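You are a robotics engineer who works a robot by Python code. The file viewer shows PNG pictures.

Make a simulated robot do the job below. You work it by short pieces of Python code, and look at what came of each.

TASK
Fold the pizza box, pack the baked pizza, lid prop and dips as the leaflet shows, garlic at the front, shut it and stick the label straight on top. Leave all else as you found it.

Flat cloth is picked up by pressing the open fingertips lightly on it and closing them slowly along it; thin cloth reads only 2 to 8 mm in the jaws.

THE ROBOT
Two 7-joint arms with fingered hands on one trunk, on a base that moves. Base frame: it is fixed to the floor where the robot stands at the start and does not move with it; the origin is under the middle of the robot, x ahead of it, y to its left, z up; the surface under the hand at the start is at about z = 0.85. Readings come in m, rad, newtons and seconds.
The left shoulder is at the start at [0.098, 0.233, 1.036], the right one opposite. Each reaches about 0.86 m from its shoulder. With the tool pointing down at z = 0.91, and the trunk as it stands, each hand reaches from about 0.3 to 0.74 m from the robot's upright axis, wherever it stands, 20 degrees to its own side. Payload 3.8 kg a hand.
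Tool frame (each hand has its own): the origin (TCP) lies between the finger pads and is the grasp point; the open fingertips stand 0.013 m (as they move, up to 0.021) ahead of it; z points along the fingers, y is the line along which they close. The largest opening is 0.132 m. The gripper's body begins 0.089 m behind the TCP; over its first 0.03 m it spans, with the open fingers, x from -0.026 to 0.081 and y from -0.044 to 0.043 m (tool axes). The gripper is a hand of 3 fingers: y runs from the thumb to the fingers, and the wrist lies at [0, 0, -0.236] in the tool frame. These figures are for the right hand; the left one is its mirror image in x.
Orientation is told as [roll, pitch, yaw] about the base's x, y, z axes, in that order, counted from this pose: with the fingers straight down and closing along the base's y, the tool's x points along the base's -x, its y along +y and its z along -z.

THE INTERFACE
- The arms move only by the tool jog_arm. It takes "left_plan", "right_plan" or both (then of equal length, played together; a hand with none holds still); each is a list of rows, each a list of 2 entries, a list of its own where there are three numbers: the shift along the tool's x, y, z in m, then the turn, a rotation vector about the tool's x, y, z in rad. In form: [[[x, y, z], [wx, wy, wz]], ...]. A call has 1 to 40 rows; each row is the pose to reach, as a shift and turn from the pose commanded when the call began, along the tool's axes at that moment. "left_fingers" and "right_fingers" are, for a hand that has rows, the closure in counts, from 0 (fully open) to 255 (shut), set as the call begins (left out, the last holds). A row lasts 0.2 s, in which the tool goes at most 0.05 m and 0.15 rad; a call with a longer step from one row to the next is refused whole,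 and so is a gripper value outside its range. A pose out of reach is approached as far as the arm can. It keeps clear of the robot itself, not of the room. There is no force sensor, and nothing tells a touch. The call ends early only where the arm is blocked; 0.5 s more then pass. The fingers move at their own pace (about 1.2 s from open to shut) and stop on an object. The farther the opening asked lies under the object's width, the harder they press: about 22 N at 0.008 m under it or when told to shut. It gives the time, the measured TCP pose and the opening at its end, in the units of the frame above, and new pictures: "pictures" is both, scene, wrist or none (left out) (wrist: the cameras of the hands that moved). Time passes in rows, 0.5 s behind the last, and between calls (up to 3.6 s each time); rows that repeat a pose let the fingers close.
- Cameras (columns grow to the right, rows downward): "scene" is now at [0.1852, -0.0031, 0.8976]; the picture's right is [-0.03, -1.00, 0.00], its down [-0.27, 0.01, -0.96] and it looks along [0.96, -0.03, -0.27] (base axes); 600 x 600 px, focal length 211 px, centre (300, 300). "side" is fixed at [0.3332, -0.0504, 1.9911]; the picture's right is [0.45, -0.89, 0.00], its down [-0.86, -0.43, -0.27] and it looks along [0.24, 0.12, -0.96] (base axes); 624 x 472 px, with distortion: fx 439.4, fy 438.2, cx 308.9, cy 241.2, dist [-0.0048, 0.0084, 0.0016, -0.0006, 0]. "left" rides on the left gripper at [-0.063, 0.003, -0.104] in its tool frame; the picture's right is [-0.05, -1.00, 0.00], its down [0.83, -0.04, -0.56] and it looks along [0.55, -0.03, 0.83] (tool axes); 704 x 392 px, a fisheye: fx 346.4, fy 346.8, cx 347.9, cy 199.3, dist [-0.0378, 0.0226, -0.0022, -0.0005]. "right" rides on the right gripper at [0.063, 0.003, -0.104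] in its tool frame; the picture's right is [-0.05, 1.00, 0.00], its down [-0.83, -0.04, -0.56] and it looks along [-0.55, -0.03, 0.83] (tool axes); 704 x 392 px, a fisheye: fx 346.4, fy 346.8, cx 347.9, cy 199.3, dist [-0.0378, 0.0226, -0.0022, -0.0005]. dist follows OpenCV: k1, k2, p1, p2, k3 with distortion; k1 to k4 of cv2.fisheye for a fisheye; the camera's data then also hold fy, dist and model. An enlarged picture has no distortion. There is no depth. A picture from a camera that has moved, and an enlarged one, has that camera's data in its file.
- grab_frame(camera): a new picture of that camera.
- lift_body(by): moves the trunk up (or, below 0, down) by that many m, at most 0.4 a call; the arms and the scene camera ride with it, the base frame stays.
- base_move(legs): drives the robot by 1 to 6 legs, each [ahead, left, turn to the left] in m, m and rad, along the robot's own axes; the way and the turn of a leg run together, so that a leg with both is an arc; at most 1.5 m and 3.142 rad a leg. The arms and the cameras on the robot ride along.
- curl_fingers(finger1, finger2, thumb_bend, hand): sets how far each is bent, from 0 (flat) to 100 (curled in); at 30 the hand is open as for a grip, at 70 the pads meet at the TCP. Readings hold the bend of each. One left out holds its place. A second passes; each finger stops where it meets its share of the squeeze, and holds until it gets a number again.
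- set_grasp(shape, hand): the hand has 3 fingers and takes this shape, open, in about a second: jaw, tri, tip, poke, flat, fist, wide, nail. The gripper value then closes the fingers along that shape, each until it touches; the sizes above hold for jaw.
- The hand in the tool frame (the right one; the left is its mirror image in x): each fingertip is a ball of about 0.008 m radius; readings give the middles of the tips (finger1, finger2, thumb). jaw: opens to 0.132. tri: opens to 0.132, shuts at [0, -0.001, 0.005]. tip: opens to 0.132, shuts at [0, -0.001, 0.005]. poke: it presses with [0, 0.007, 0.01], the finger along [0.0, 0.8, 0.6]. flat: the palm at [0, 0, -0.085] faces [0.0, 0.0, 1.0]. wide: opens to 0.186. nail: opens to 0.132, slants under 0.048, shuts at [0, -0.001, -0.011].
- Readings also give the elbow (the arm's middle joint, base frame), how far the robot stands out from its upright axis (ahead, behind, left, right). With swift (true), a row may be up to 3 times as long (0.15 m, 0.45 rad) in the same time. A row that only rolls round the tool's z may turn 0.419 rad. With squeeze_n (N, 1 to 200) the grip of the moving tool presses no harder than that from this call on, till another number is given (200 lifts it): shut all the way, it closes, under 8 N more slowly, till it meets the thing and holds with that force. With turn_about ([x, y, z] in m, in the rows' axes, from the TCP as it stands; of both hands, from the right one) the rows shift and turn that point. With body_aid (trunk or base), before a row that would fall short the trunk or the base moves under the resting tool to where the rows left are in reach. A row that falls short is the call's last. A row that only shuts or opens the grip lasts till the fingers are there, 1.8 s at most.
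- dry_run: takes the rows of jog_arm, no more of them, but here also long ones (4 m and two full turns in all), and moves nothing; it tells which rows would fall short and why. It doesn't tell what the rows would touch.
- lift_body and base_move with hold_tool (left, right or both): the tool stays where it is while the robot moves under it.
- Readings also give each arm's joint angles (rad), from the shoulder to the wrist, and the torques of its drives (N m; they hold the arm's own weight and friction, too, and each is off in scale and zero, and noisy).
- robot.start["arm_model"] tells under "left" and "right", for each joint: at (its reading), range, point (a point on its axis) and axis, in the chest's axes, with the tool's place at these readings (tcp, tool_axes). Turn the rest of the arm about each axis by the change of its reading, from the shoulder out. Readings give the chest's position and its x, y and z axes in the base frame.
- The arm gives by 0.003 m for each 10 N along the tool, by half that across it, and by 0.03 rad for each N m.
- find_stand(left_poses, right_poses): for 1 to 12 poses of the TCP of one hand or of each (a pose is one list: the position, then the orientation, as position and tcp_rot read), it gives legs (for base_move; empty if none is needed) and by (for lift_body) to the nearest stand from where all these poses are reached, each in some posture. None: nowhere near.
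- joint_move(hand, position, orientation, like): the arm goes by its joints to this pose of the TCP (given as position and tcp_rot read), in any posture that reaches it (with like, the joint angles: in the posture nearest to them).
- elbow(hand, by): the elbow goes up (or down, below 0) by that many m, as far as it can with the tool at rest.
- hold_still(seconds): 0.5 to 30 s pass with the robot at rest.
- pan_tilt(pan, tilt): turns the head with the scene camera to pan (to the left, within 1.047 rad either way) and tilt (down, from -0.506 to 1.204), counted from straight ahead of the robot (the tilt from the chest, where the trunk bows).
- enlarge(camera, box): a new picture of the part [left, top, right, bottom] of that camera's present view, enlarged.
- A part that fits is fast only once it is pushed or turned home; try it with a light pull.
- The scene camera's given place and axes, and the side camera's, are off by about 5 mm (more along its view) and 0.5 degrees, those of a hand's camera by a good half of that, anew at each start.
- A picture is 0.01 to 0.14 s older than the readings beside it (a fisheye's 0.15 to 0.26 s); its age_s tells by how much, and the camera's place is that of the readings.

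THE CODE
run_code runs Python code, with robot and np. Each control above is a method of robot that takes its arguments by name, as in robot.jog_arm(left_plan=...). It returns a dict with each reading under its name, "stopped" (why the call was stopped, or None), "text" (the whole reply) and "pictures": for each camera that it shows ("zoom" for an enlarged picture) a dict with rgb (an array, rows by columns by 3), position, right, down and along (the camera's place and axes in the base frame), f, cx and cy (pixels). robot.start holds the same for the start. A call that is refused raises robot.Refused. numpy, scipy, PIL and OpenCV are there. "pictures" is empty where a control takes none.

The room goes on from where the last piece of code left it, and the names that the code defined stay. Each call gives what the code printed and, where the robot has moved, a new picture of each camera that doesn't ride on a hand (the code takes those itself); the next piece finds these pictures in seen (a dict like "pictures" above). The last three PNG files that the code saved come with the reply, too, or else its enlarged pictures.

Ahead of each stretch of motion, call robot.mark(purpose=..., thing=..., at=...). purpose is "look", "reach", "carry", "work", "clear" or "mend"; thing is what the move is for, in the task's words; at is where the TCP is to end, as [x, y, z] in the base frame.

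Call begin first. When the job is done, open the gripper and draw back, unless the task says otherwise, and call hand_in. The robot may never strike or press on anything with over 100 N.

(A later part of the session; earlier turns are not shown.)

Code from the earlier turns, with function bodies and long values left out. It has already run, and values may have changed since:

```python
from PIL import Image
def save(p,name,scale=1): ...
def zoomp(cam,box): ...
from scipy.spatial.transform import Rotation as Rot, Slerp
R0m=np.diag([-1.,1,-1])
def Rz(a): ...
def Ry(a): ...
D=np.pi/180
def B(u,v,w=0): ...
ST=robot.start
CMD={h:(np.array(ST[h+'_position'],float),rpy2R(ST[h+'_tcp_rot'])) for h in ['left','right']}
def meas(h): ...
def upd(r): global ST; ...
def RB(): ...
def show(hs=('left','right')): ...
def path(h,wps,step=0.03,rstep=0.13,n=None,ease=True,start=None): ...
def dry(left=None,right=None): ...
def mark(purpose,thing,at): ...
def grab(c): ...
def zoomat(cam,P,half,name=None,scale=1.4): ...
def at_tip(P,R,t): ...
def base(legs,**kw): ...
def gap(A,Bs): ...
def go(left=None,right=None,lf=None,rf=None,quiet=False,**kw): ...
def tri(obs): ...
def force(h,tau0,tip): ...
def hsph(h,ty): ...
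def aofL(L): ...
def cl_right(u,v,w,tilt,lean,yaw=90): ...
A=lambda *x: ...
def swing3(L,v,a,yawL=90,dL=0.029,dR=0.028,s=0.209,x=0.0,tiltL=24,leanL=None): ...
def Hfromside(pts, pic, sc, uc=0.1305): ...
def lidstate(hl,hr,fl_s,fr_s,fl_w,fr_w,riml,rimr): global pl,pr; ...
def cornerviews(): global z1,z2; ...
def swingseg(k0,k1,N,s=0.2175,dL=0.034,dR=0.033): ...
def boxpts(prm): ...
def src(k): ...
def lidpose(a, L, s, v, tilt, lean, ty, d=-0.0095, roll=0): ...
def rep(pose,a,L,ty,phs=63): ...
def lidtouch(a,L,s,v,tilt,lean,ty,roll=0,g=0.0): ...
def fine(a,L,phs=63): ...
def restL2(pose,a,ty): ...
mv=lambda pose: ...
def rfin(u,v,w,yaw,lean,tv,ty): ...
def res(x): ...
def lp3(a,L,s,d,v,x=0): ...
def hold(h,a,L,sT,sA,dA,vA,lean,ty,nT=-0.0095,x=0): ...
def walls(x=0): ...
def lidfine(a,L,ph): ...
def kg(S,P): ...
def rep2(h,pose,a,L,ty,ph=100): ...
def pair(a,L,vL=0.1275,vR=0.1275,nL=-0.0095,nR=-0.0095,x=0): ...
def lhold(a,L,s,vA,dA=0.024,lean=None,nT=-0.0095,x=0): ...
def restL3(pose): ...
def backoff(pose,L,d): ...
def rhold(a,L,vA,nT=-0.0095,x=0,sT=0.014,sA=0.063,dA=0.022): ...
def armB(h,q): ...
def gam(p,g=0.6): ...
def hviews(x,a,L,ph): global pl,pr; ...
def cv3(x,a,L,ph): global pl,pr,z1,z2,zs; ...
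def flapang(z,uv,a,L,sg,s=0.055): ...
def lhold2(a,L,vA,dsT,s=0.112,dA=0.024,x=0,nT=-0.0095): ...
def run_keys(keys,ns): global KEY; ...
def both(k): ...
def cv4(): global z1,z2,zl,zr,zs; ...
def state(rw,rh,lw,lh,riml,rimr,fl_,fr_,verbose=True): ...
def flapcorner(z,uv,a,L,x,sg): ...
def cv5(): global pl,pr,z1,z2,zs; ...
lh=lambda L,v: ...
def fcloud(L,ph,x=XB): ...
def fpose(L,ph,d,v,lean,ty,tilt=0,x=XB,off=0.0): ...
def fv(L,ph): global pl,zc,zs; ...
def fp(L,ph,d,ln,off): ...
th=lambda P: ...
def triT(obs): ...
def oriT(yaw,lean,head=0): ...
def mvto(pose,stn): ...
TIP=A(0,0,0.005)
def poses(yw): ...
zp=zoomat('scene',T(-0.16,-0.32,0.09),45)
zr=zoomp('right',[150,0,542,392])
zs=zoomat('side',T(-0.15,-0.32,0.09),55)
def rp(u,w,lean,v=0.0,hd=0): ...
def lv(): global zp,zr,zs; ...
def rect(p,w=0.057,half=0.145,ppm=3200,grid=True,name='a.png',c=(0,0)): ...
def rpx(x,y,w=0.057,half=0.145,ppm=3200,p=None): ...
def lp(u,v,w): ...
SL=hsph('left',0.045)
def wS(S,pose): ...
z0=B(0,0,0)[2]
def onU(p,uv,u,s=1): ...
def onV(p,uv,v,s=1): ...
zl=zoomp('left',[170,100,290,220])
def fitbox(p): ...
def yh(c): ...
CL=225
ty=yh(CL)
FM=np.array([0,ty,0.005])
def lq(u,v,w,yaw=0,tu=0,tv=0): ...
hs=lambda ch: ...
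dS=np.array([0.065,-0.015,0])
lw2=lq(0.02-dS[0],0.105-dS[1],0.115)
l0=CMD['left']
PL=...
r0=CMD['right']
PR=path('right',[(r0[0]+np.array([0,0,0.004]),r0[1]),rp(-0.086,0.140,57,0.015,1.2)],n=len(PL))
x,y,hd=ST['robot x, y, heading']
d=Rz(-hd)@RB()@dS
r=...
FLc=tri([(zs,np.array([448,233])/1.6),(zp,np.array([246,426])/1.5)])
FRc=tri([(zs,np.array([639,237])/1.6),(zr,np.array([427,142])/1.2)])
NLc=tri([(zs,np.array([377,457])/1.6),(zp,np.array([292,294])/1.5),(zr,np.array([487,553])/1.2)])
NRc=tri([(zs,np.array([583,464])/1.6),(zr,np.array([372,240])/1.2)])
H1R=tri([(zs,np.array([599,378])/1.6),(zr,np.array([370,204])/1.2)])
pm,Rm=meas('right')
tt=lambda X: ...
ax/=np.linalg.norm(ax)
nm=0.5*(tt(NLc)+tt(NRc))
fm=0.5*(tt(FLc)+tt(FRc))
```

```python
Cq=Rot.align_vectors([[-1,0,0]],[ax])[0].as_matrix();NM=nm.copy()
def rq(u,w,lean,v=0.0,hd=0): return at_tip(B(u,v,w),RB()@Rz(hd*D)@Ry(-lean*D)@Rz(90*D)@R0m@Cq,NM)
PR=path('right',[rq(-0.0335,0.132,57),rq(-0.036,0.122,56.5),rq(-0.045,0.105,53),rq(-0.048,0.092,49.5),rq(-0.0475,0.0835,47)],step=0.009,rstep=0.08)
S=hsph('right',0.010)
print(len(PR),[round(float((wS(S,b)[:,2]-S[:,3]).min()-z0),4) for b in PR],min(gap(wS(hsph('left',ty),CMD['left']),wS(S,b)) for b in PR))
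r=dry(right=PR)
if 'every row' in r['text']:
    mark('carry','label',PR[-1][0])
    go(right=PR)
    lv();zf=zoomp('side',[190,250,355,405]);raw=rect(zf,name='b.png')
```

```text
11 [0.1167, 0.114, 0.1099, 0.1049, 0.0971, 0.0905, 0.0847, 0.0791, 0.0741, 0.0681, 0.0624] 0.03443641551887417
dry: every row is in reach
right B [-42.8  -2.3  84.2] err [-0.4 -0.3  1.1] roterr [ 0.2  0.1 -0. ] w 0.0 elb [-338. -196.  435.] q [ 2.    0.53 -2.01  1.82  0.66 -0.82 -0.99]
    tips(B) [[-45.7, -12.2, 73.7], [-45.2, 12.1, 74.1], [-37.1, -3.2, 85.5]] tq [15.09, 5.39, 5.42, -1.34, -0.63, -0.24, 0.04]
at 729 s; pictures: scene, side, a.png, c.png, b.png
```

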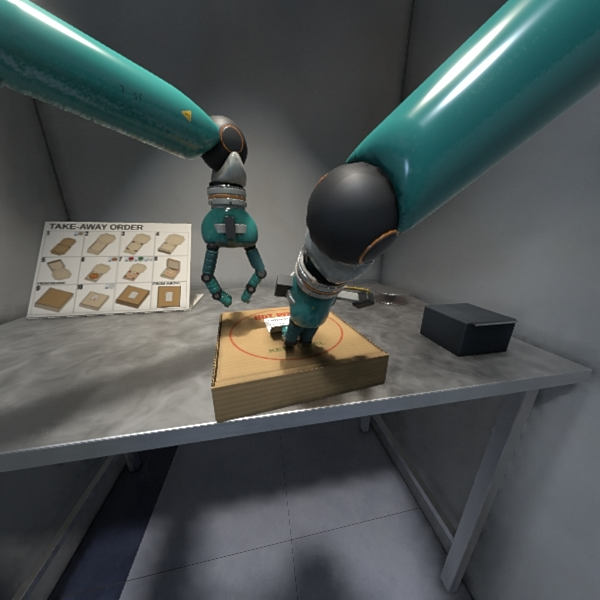

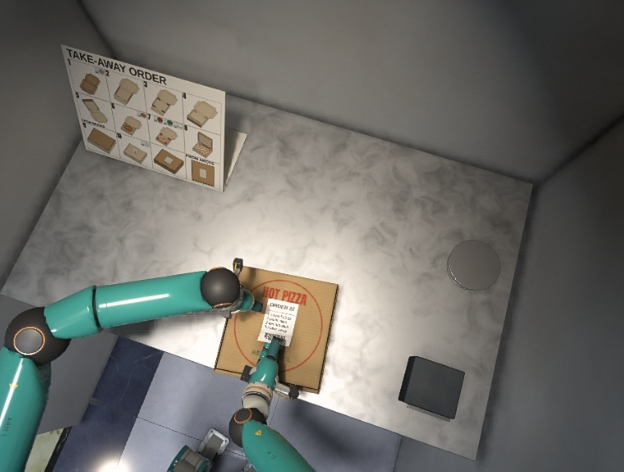

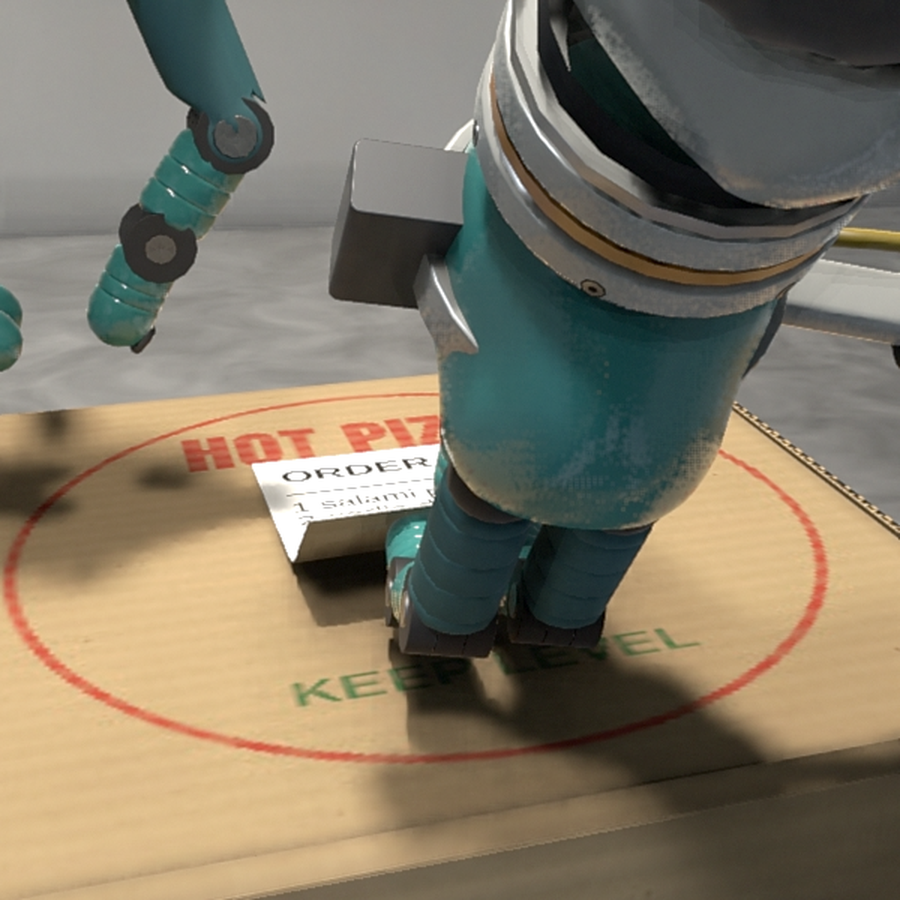

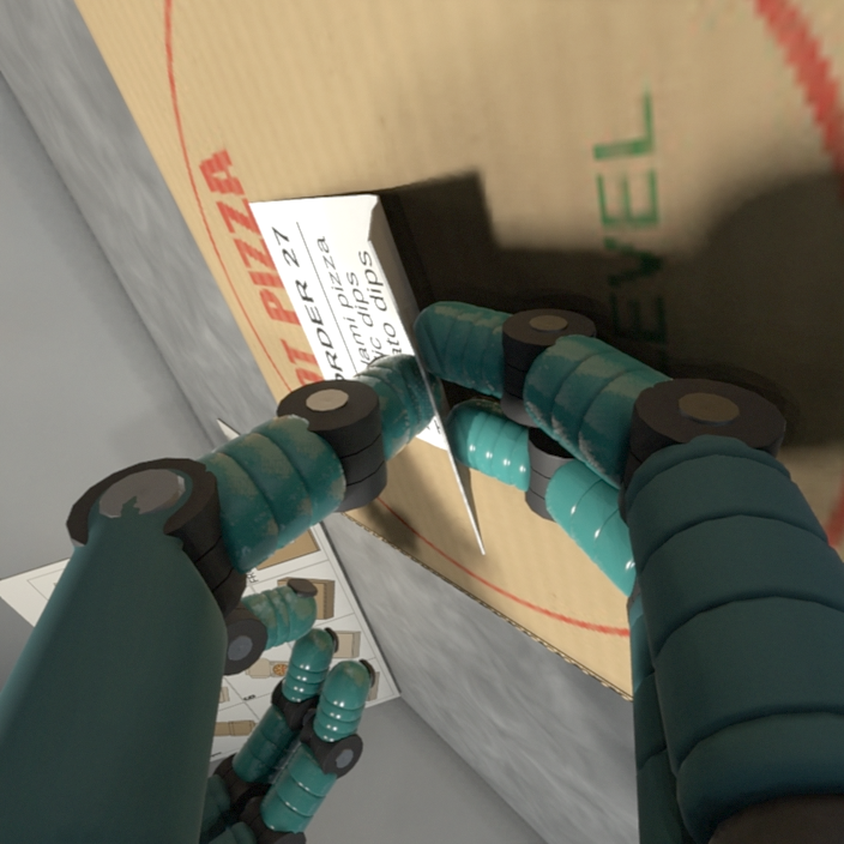

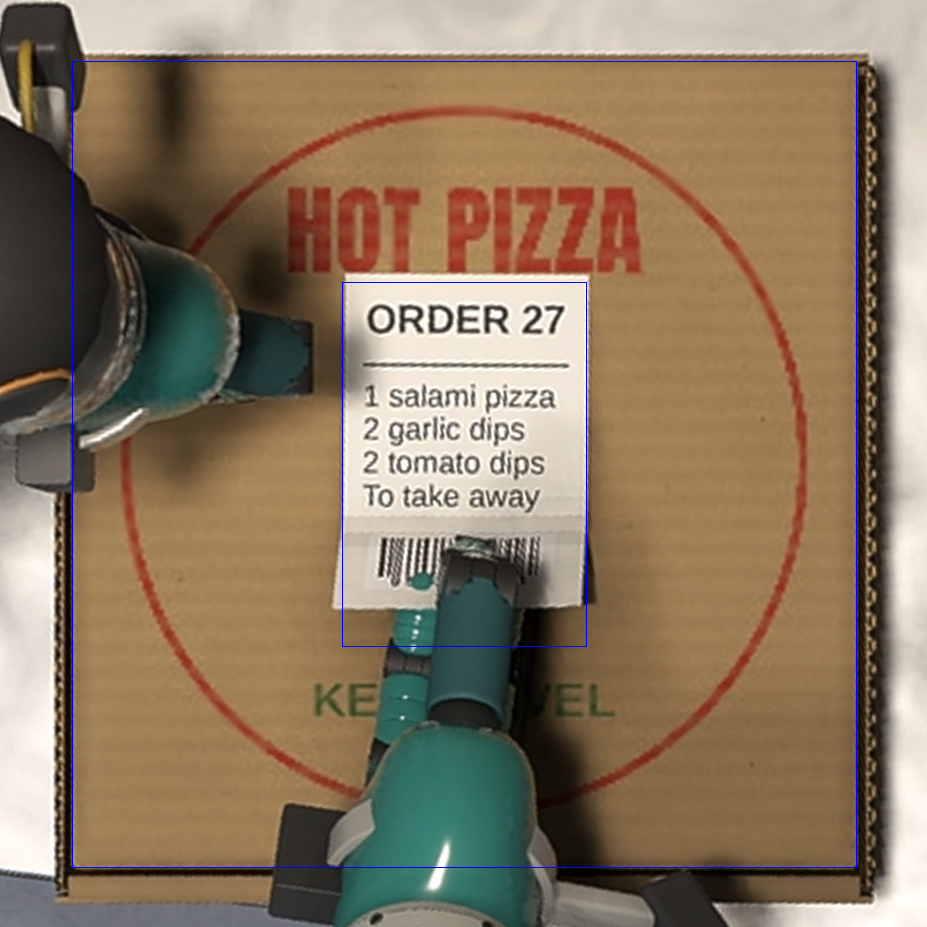

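```python
rh=rq(-0.0492,0.0815,47,0.0003,0)
PL=path('left',[lq(0.018,0.04,0.098),lq(0.017,0.003,0.078),lq(0.017,0.0,0.070)],step=0.018)
PR=path('right',[rh],n=3)
print(min(gap(wS(hsph('left',ty),a),wS(S,rh)) for a in PL))
mark('reach','label',PL[-1][0])
go(left=PL,right=PR)
tauL0=np.array(ST['left_joint torques']);tauR0=np.array(ST['right_joint torques'])
PL=[lq(0.017,0,w) for w in (0.067,0.0645,0.0625,0.061)]
mark('work','label',PL[-1][0])
go(left=PL,right=[rh])
print(force('left',tauL0,FM),force('right',tauR0,TIP))
def lv2():
    global zp,zl,zf,zr
    zp=zoomat('scene',B(-0.02,0,0.075),62);zl=grab('left');zr=zoomp('right',[150,0,542,392]);zf=zoomp('side',[190,250,355,405])
    a=rect(zf,name='t.png');a=np.array(Image.open('t.png').resize((700,700)));b=np.array(Image.fromarray(gam(zr,0.7)['rgb']).resize((700,700)))
    save(gam(zp,0.8),'a.png',1.5);save(gam(zl,0.8),'b.png',1.5);Image.fromarray(np.hstack([a,b])).save('c.png')
lv2()
```

```text
0.02075228440266646
left B [ 18.2 -16.5  75.1] err [ 1.2 -0.7  0.1] roterr [-0.2  0.2  0.2] w 0.0167 elb [-144.  228.  353.] q [ 1.76  0.41 -1.61  0.76 -1.28  1.39 -0.49]
    tips(B) [[30.6, -0.9, 69.8], [5.8, -0.7, 69.9], [18.2, -33.0, 72.1]] tq [20.84, 5.81, 2.22, 1.3, -0.46, -0.12, -0.15]
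right B [-44.   -2.4  81.3] err [ 0.2 -0.8  0.2] roterr [ 0.2  0.1 -0. ] w 0.0 elb [-341. -198.  433.] q [ 2.    0.52 -2.01  1.82  0.65 -0.83 -0.99]
    tips(B) [[-46.9, -12.4, 70.8], [-46.4, 11.9, 71.2], [-38.3, -3.4, 82.6]] tq [15.07, 5.08, 5.66, -1.19, -0.54, -0.12, 0.02]
left B [ 17.9 -16.1  69.7] err [ 0.9 -0.3  3.7] roterr [-0.3  0.2  0.2] w 0.0157 elb [-147.  229.  353.] q [ 1.75  0.4  -1.61  0.75 -1.28  1.38 -0.5 ]
    tips(B) [[30.3, -0.5, 64.4], [5.8, -0.8, 65.6], [18.6, -32.5, 65.8]] tq [15.5, 4.32, 0.48, 1.84, -0.51, -0.34, -0.16]
right B [-44.1  -1.8  78. ] err [ 0.  -0.1 -3.1] roterr [ 0.2  0.1 -0. ] w 0.0 elb [-339. -195.  431.] q [ 1.99  0.52 -2.01  1.82  0.65 -0.82 -0.99]
    tips(B) [[-46.4, -12.5, 68.9], [-46.5, 12.6, 67.9], [-37.6, -2.7, 78.4]] tq [15.87, 5.01, 6.26, -1.01, -0.57, -0.17, 0.0]
(array([ 0.6, -0.1, -9.5]), array([ 0.1,  0.1, -0.1,  0.1, -0. , -0. , -0. ])) (array([-1.5,  0.1,  2. ]), array([-0.1,  0.2, -0.1,  0. , -0.1,  0. ,  0. ]))
at 733 s; pictures: scene, side, a.png, b.png, c.png
```

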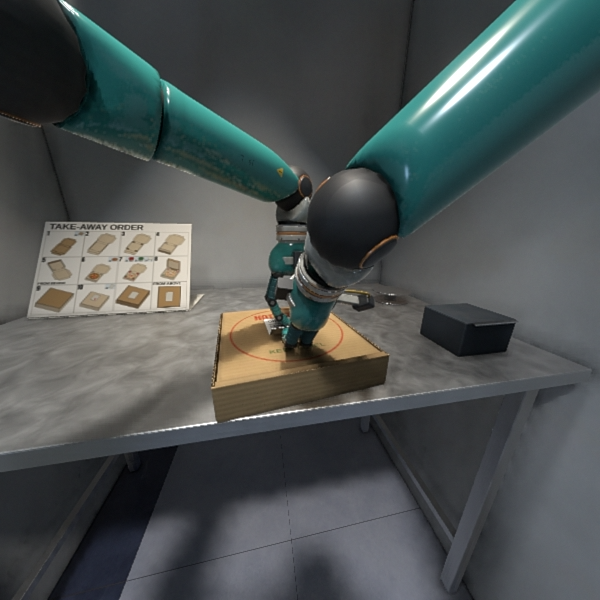

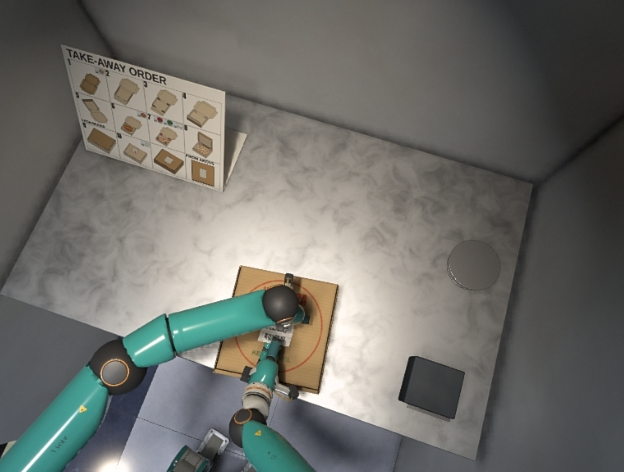

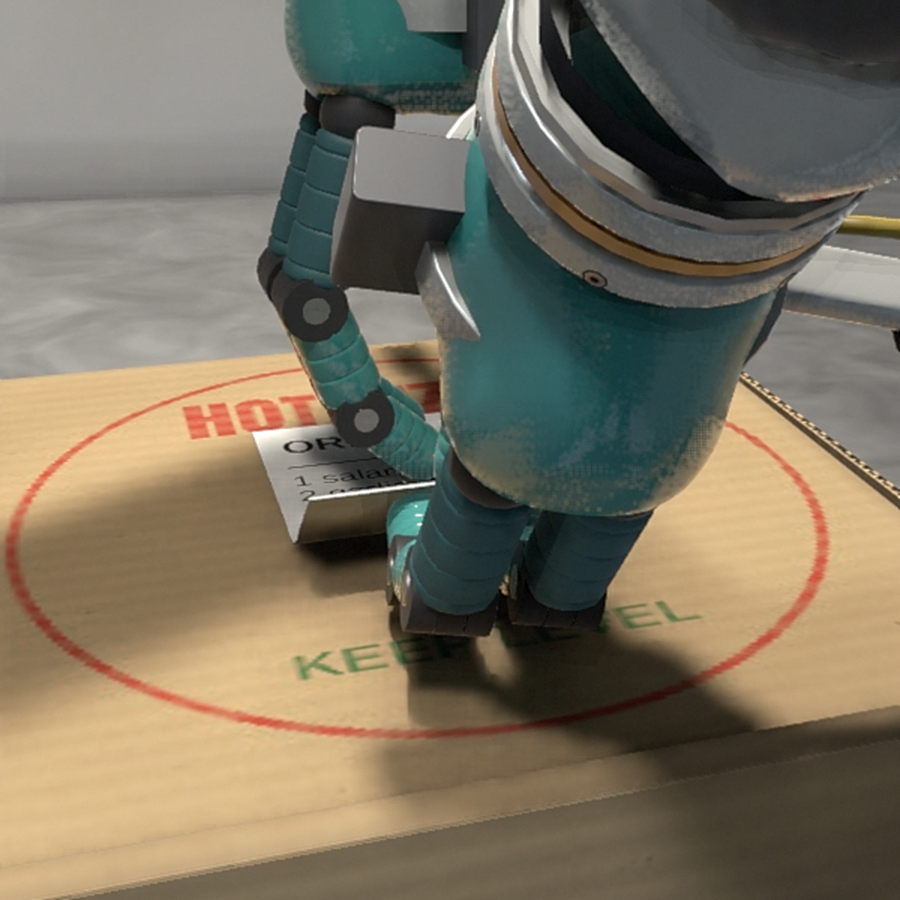

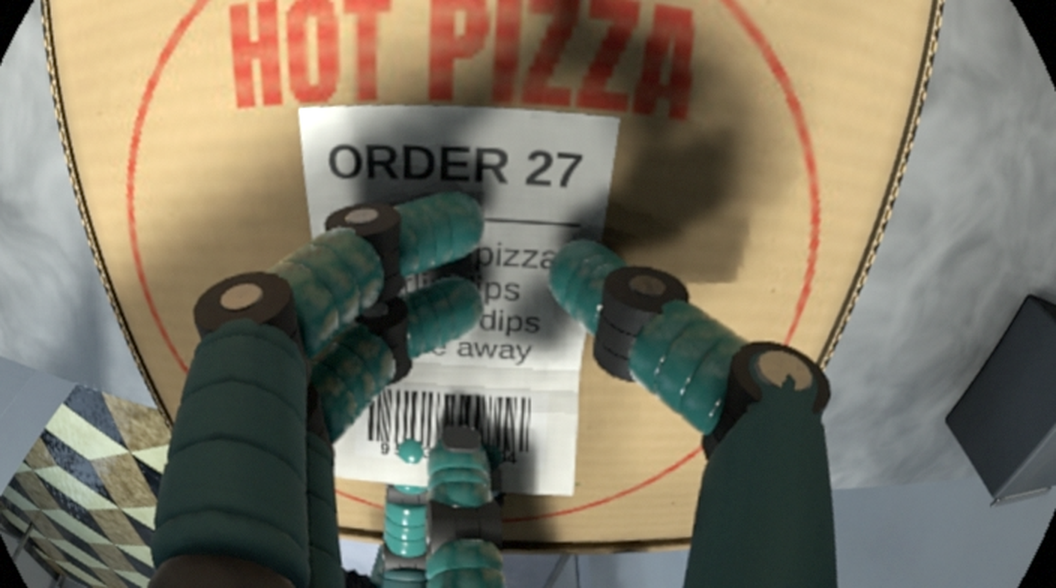

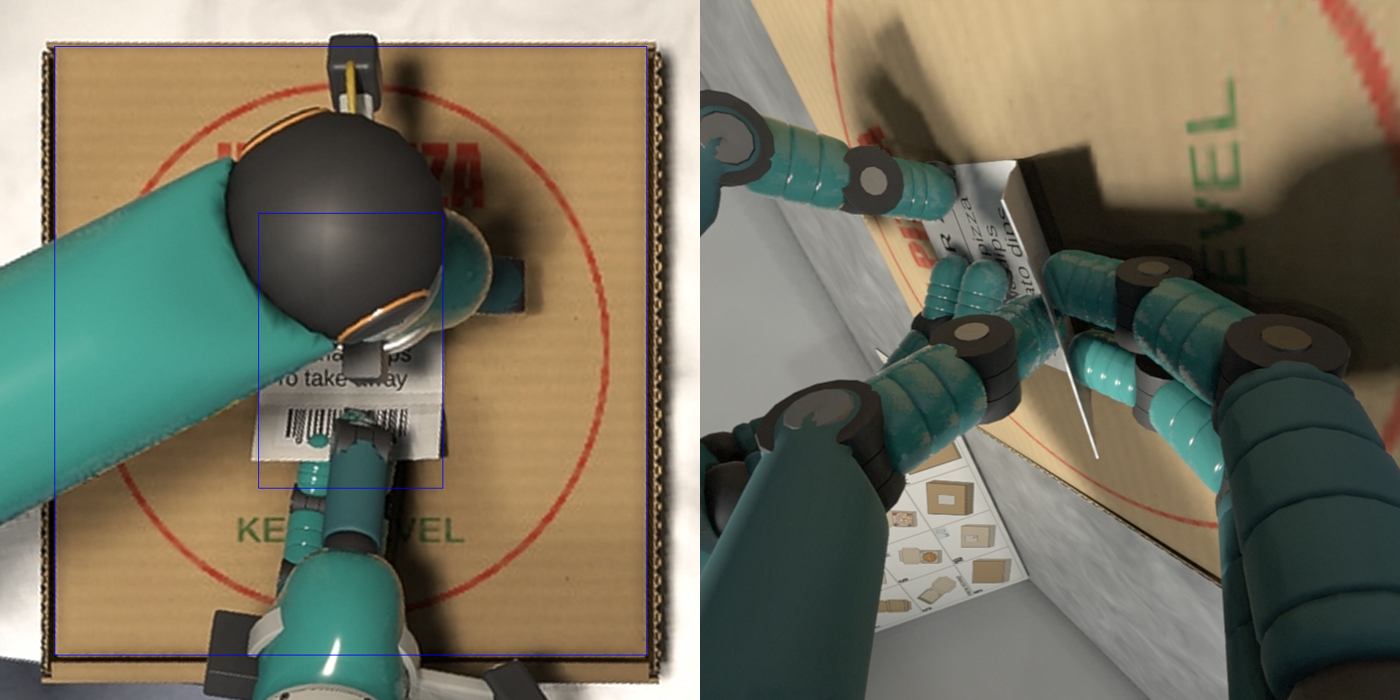

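```python
hl=CMD['left']
mark('clear','label',CMD['right'][0])
r=upd(robot.curl_fingers(thumb_bend=60,hand='right'));show(('left','right'))
print(ST['right_bend'],force('left',tauL0,FM),force('right',tauR0,TIP))
lv2()
```

```text
left B [ 17.6 -16.1  68.4] err [ 0.6 -0.4  2.4] roterr [ 0.2 -0.2  0.2] w 0.0164 elb [-148.  228.  354.] q [ 1.75  0.4  -1.62  0.74 -1.29  1.39 -0.49]
    tips(B) [[30.3, -1.0, 63.1], [5.0, -0.2, 63.0], [17.9, -33.2, 63.8]] tq [16.44, 3.62, 1.4, 1.84, -0.27, -0.42, -0.21]
right B [-44.8   0.5  80.5] err [-0.7  2.1 -0.6] roterr [0.3 0.  0.1] w 0.0139 elb [-340. -195.  433.] q [ 1.99  0.52 -2.    1.82  0.65 -0.83 -0.99]
    tips(B) [[-47.5, -9.8, 72.2], [-47.3, 14.8, 70.4], [-28.7, -4.2, 92.1]] tq [15.17, 5.5, 5.61, -1.53, -0.47, -0.31, 0.02]
[71.0, 68.0, 63.0] (array([-0.1, -1.2, -7.8]), array([ 0.3,  0.4, -0.3,  0.3,  0. , -0.1,  0.1])) (array([ 0.1, -0.7,  0.3]), array([ 0. ,  0. , -0.1,  0.1, -0.1,  0. , -0. ]))
at 734 s; pictures: scene, side, a.png, b.png, c.png
```

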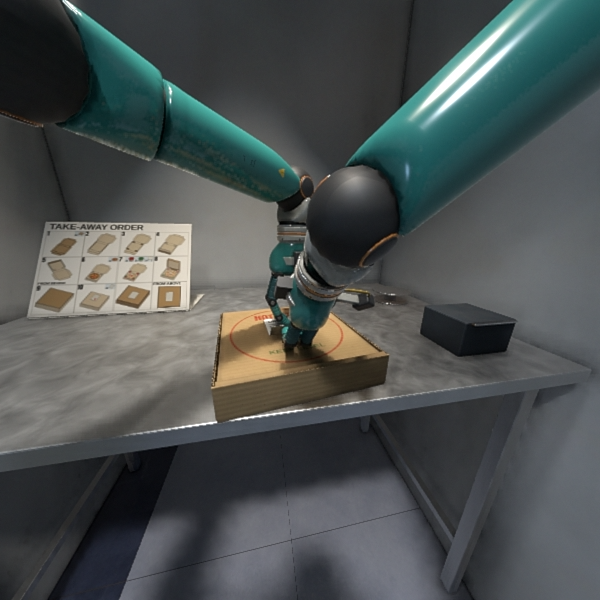

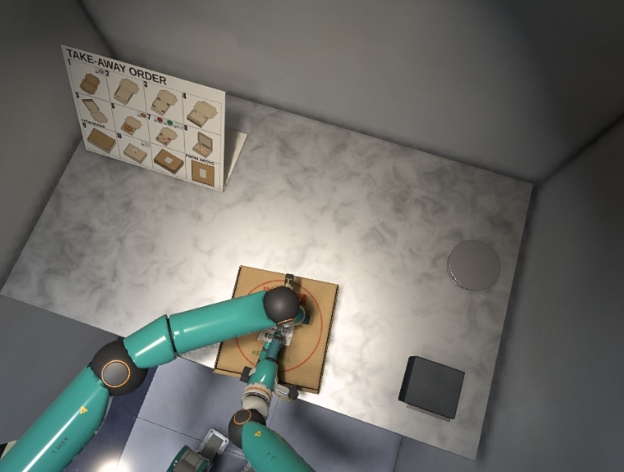

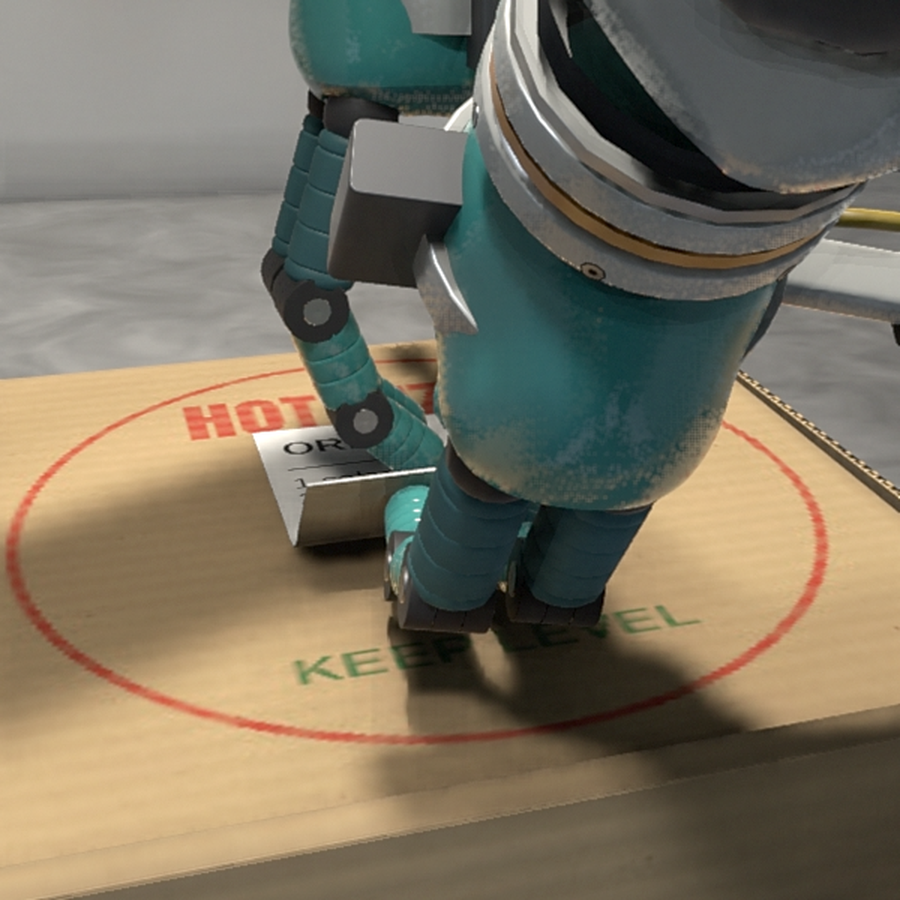

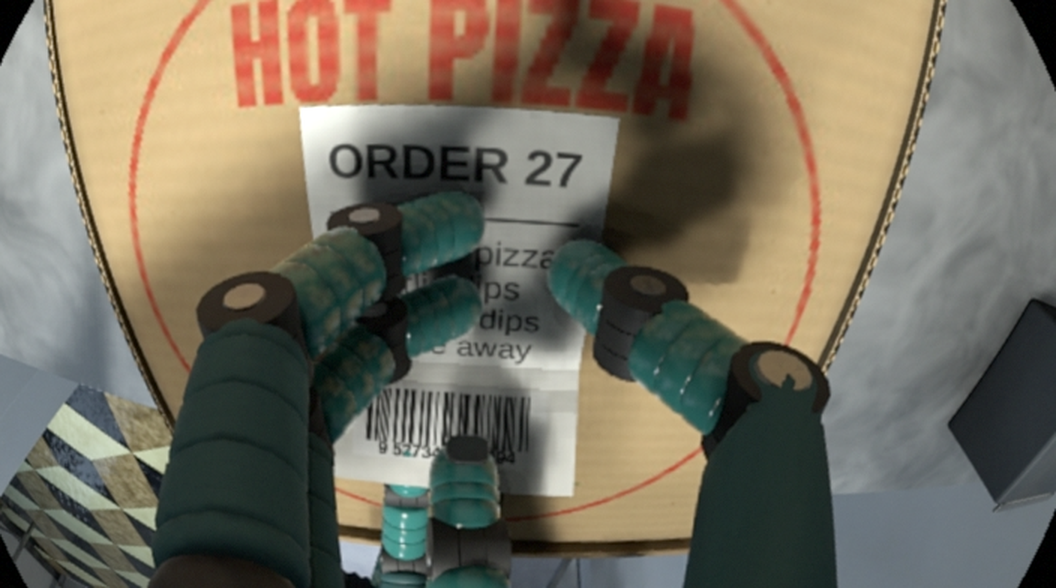

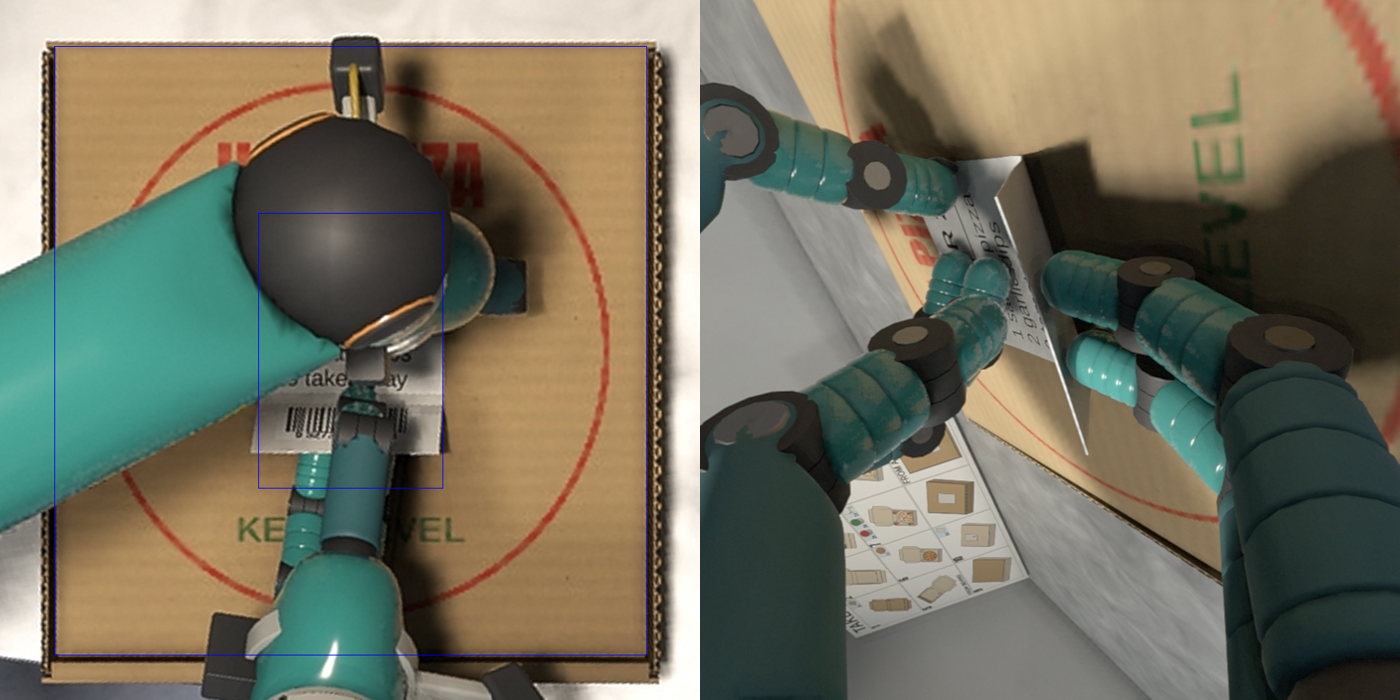

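```python
tauR1=np.array(ST['right_joint torques'])
def sh(P,du,dv=0,dw=0): return (P[0]+RB()@np.array([du,dv,dw]),P[1])
rh=CMD['right']
go(left=[hl],right=[sh(rh,-0.0015),sh(rh,-0.0035),sh(rh,-0.0055)])
print(ST['right_bend'],force('left',tauL0,FM),force('right',tauR1,TIP))
lv2()
```

```text
left B [ 17.6 -16.5  68.3] err [ 0.6 -0.8  2.3] roterr [ 0.2 -0.2  0.2] w 0.0161 elb [-148.  228.  354.] q [ 1.75  0.4  -1.61  0.75 -1.29  1.38 -0.49]
    tips(B) [[29.7, -1.6, 63.4], [5.0, -0.6, 62.9], [17.9, -33.6, 63.7]] tq [16.69, 3.73, 0.96, 1.46, -0.34, -0.09, -0.18]
right B [-50.5  -0.1  80.1] err [-0.9  1.5 -1. ] roterr [0.2 0.1 0.2] w 0.0185 elb [-341. -197.  433.] q [ 1.99  0.53 -2.    1.85  0.64 -0.84 -0.98]
    tips(B) [[-53.1, -10.5, 71.8], [-52.9, 14.2, 70.0], [-30.5, -5.2, 95.0]] tq [15.02, 5.24, 5.59, -1.74, -0.5, -0.27, -0.01]
[71.0, 68.0, 60.0] (array([-0.3,  0.1, -7.1]), array([ 0. ,  0.8, -0. ,  0.5, -0. , -0.1,  0. ])) (array([ 1.1,  0.3, -0.9]), array([-0. ,  0.1, -0. ,  0. , -0. ,  0. ,  0. ]))
at 735 s; pictures: scene, side, a.png, b.png, c.png
```

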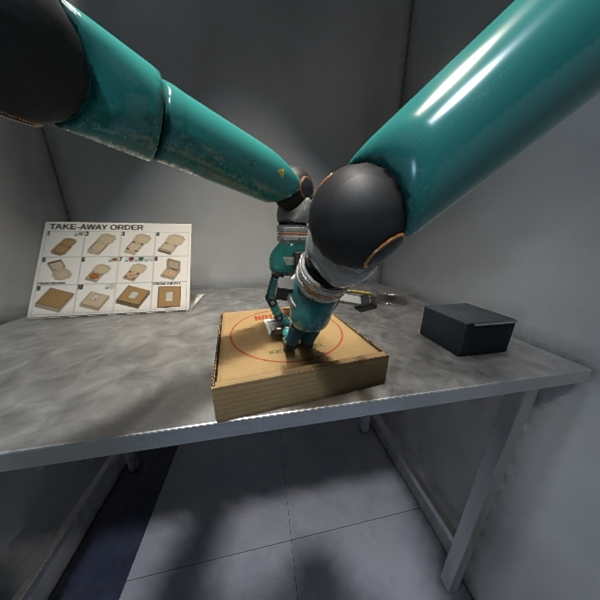

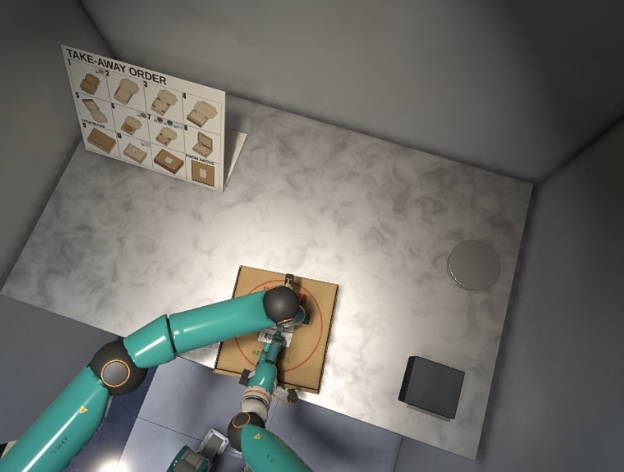

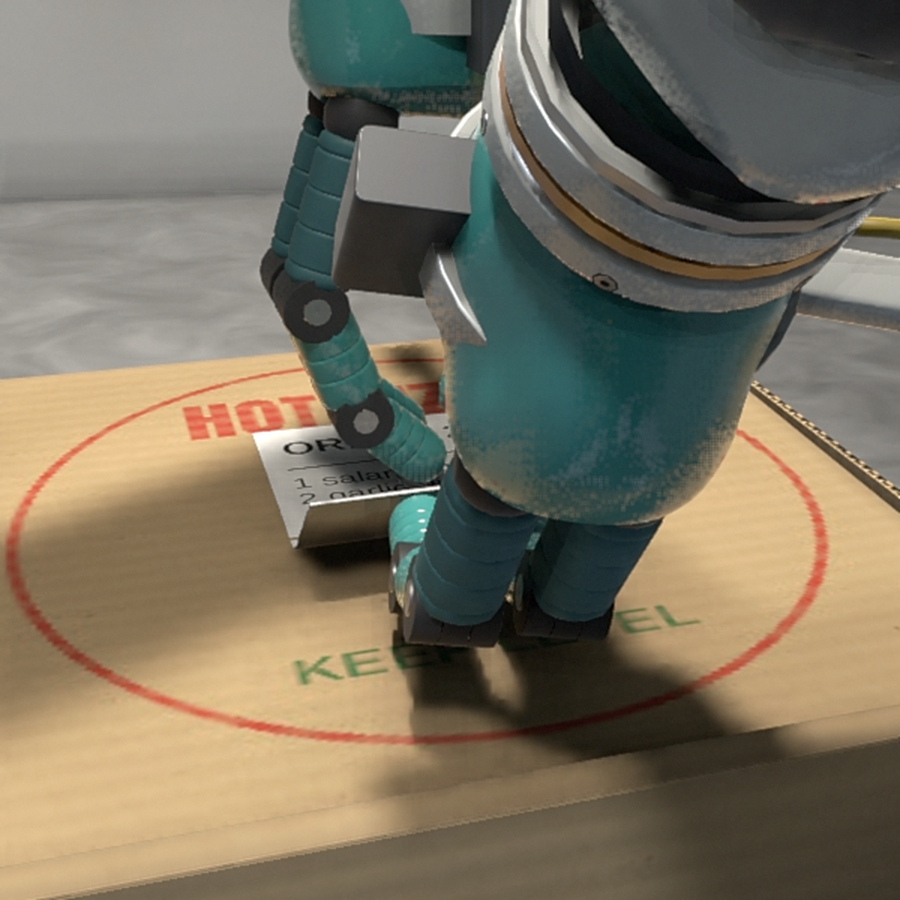

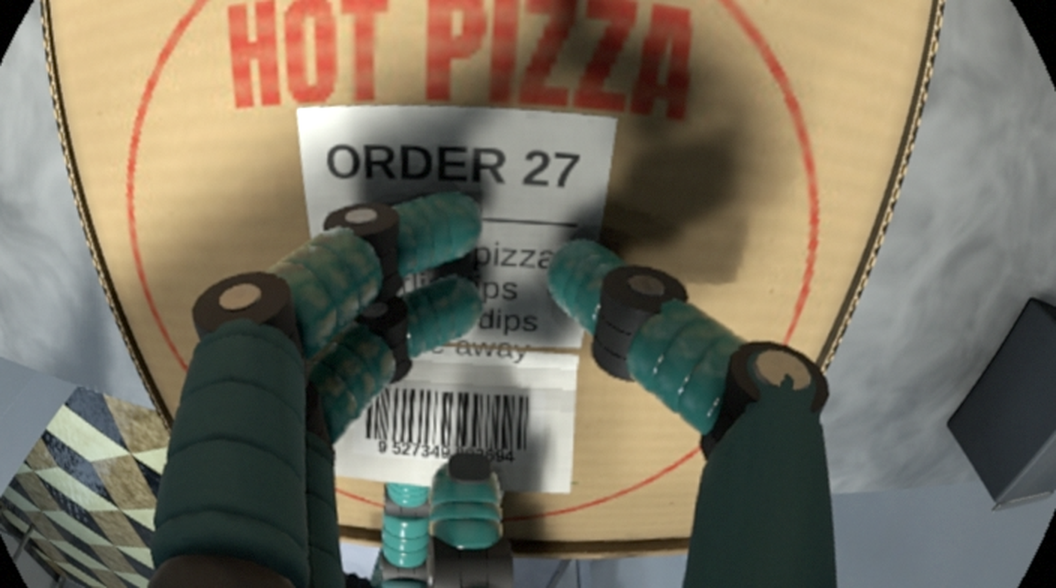

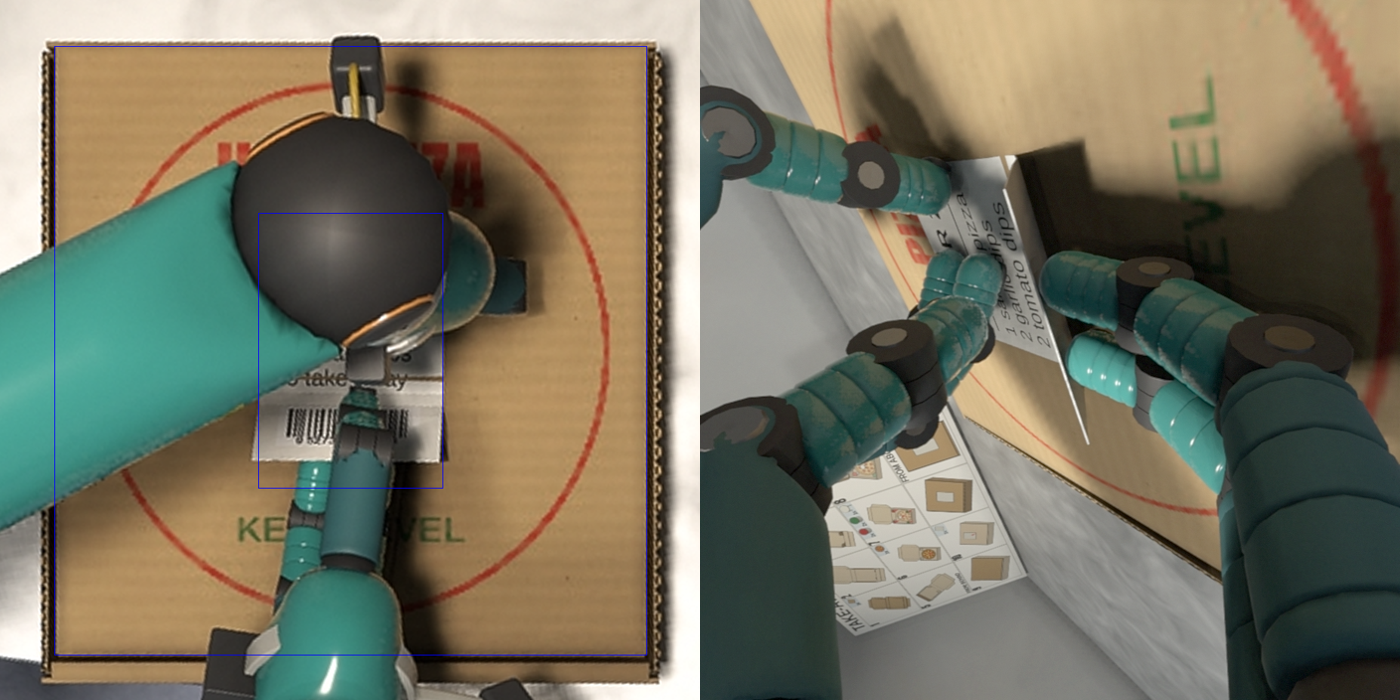

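```python
go(left=[hl],right=[sh(rh,-0.009),sh(rh,-0.013),sh(rh,-0.018),sh(rh,-0.023,0,0.0005)])
print(ST['right_bend'],force('left',tauL0,FM),force('right',tauR1,TIP))
lv2()
```

```text
left B [ 17.6 -16.4  68.6] err [ 0.6 -0.7  2.6] roterr [ 0.2 -0.2  0.2] w 0.015 elb [-147.  229.  352.] q [ 1.75  0.4  -1.61  0.75 -1.29  1.38 -0.49]
    tips(B) [[29.7, -1.5, 63.7], [5.0, -0.6, 63.2], [17.9, -33.5, 64.0]] tq [16.83, 3.96, 1.12, 1.66, -0.35, -0.22, -0.21]
right B [-66.5  -1.7  80.4] err [ 0.6 -0.1 -1.2] roterr [0.2 0.1 0.2] w 0.0184 elb [-344. -202.  434.] q [ 1.99  0.56 -2.    1.92  0.61 -0.89 -0.94]
    tips(B) [[-69.1, -12.1, 72.1], [-69.0, 12.6, 70.3], [-46.5, -6.8, 95.3]] tq [15.02, 5.25, 5.4, -1.01, -0.44, -0.36, -0.03]
[71.0, 68.0, 60.0] (array([-0.1, -0.3, -7. ]), array([ 0.1,  0.5, -0.1,  0.3,  0. , -0. ,  0.1])) (array([-1.4, -0.2,  0.5]), array([ 0.1,  0.2,  0.1, -0.1,  0.1,  0.1,  0. ]))
at 736 s; pictures: scene, side, a.png, b.png, c.png
```

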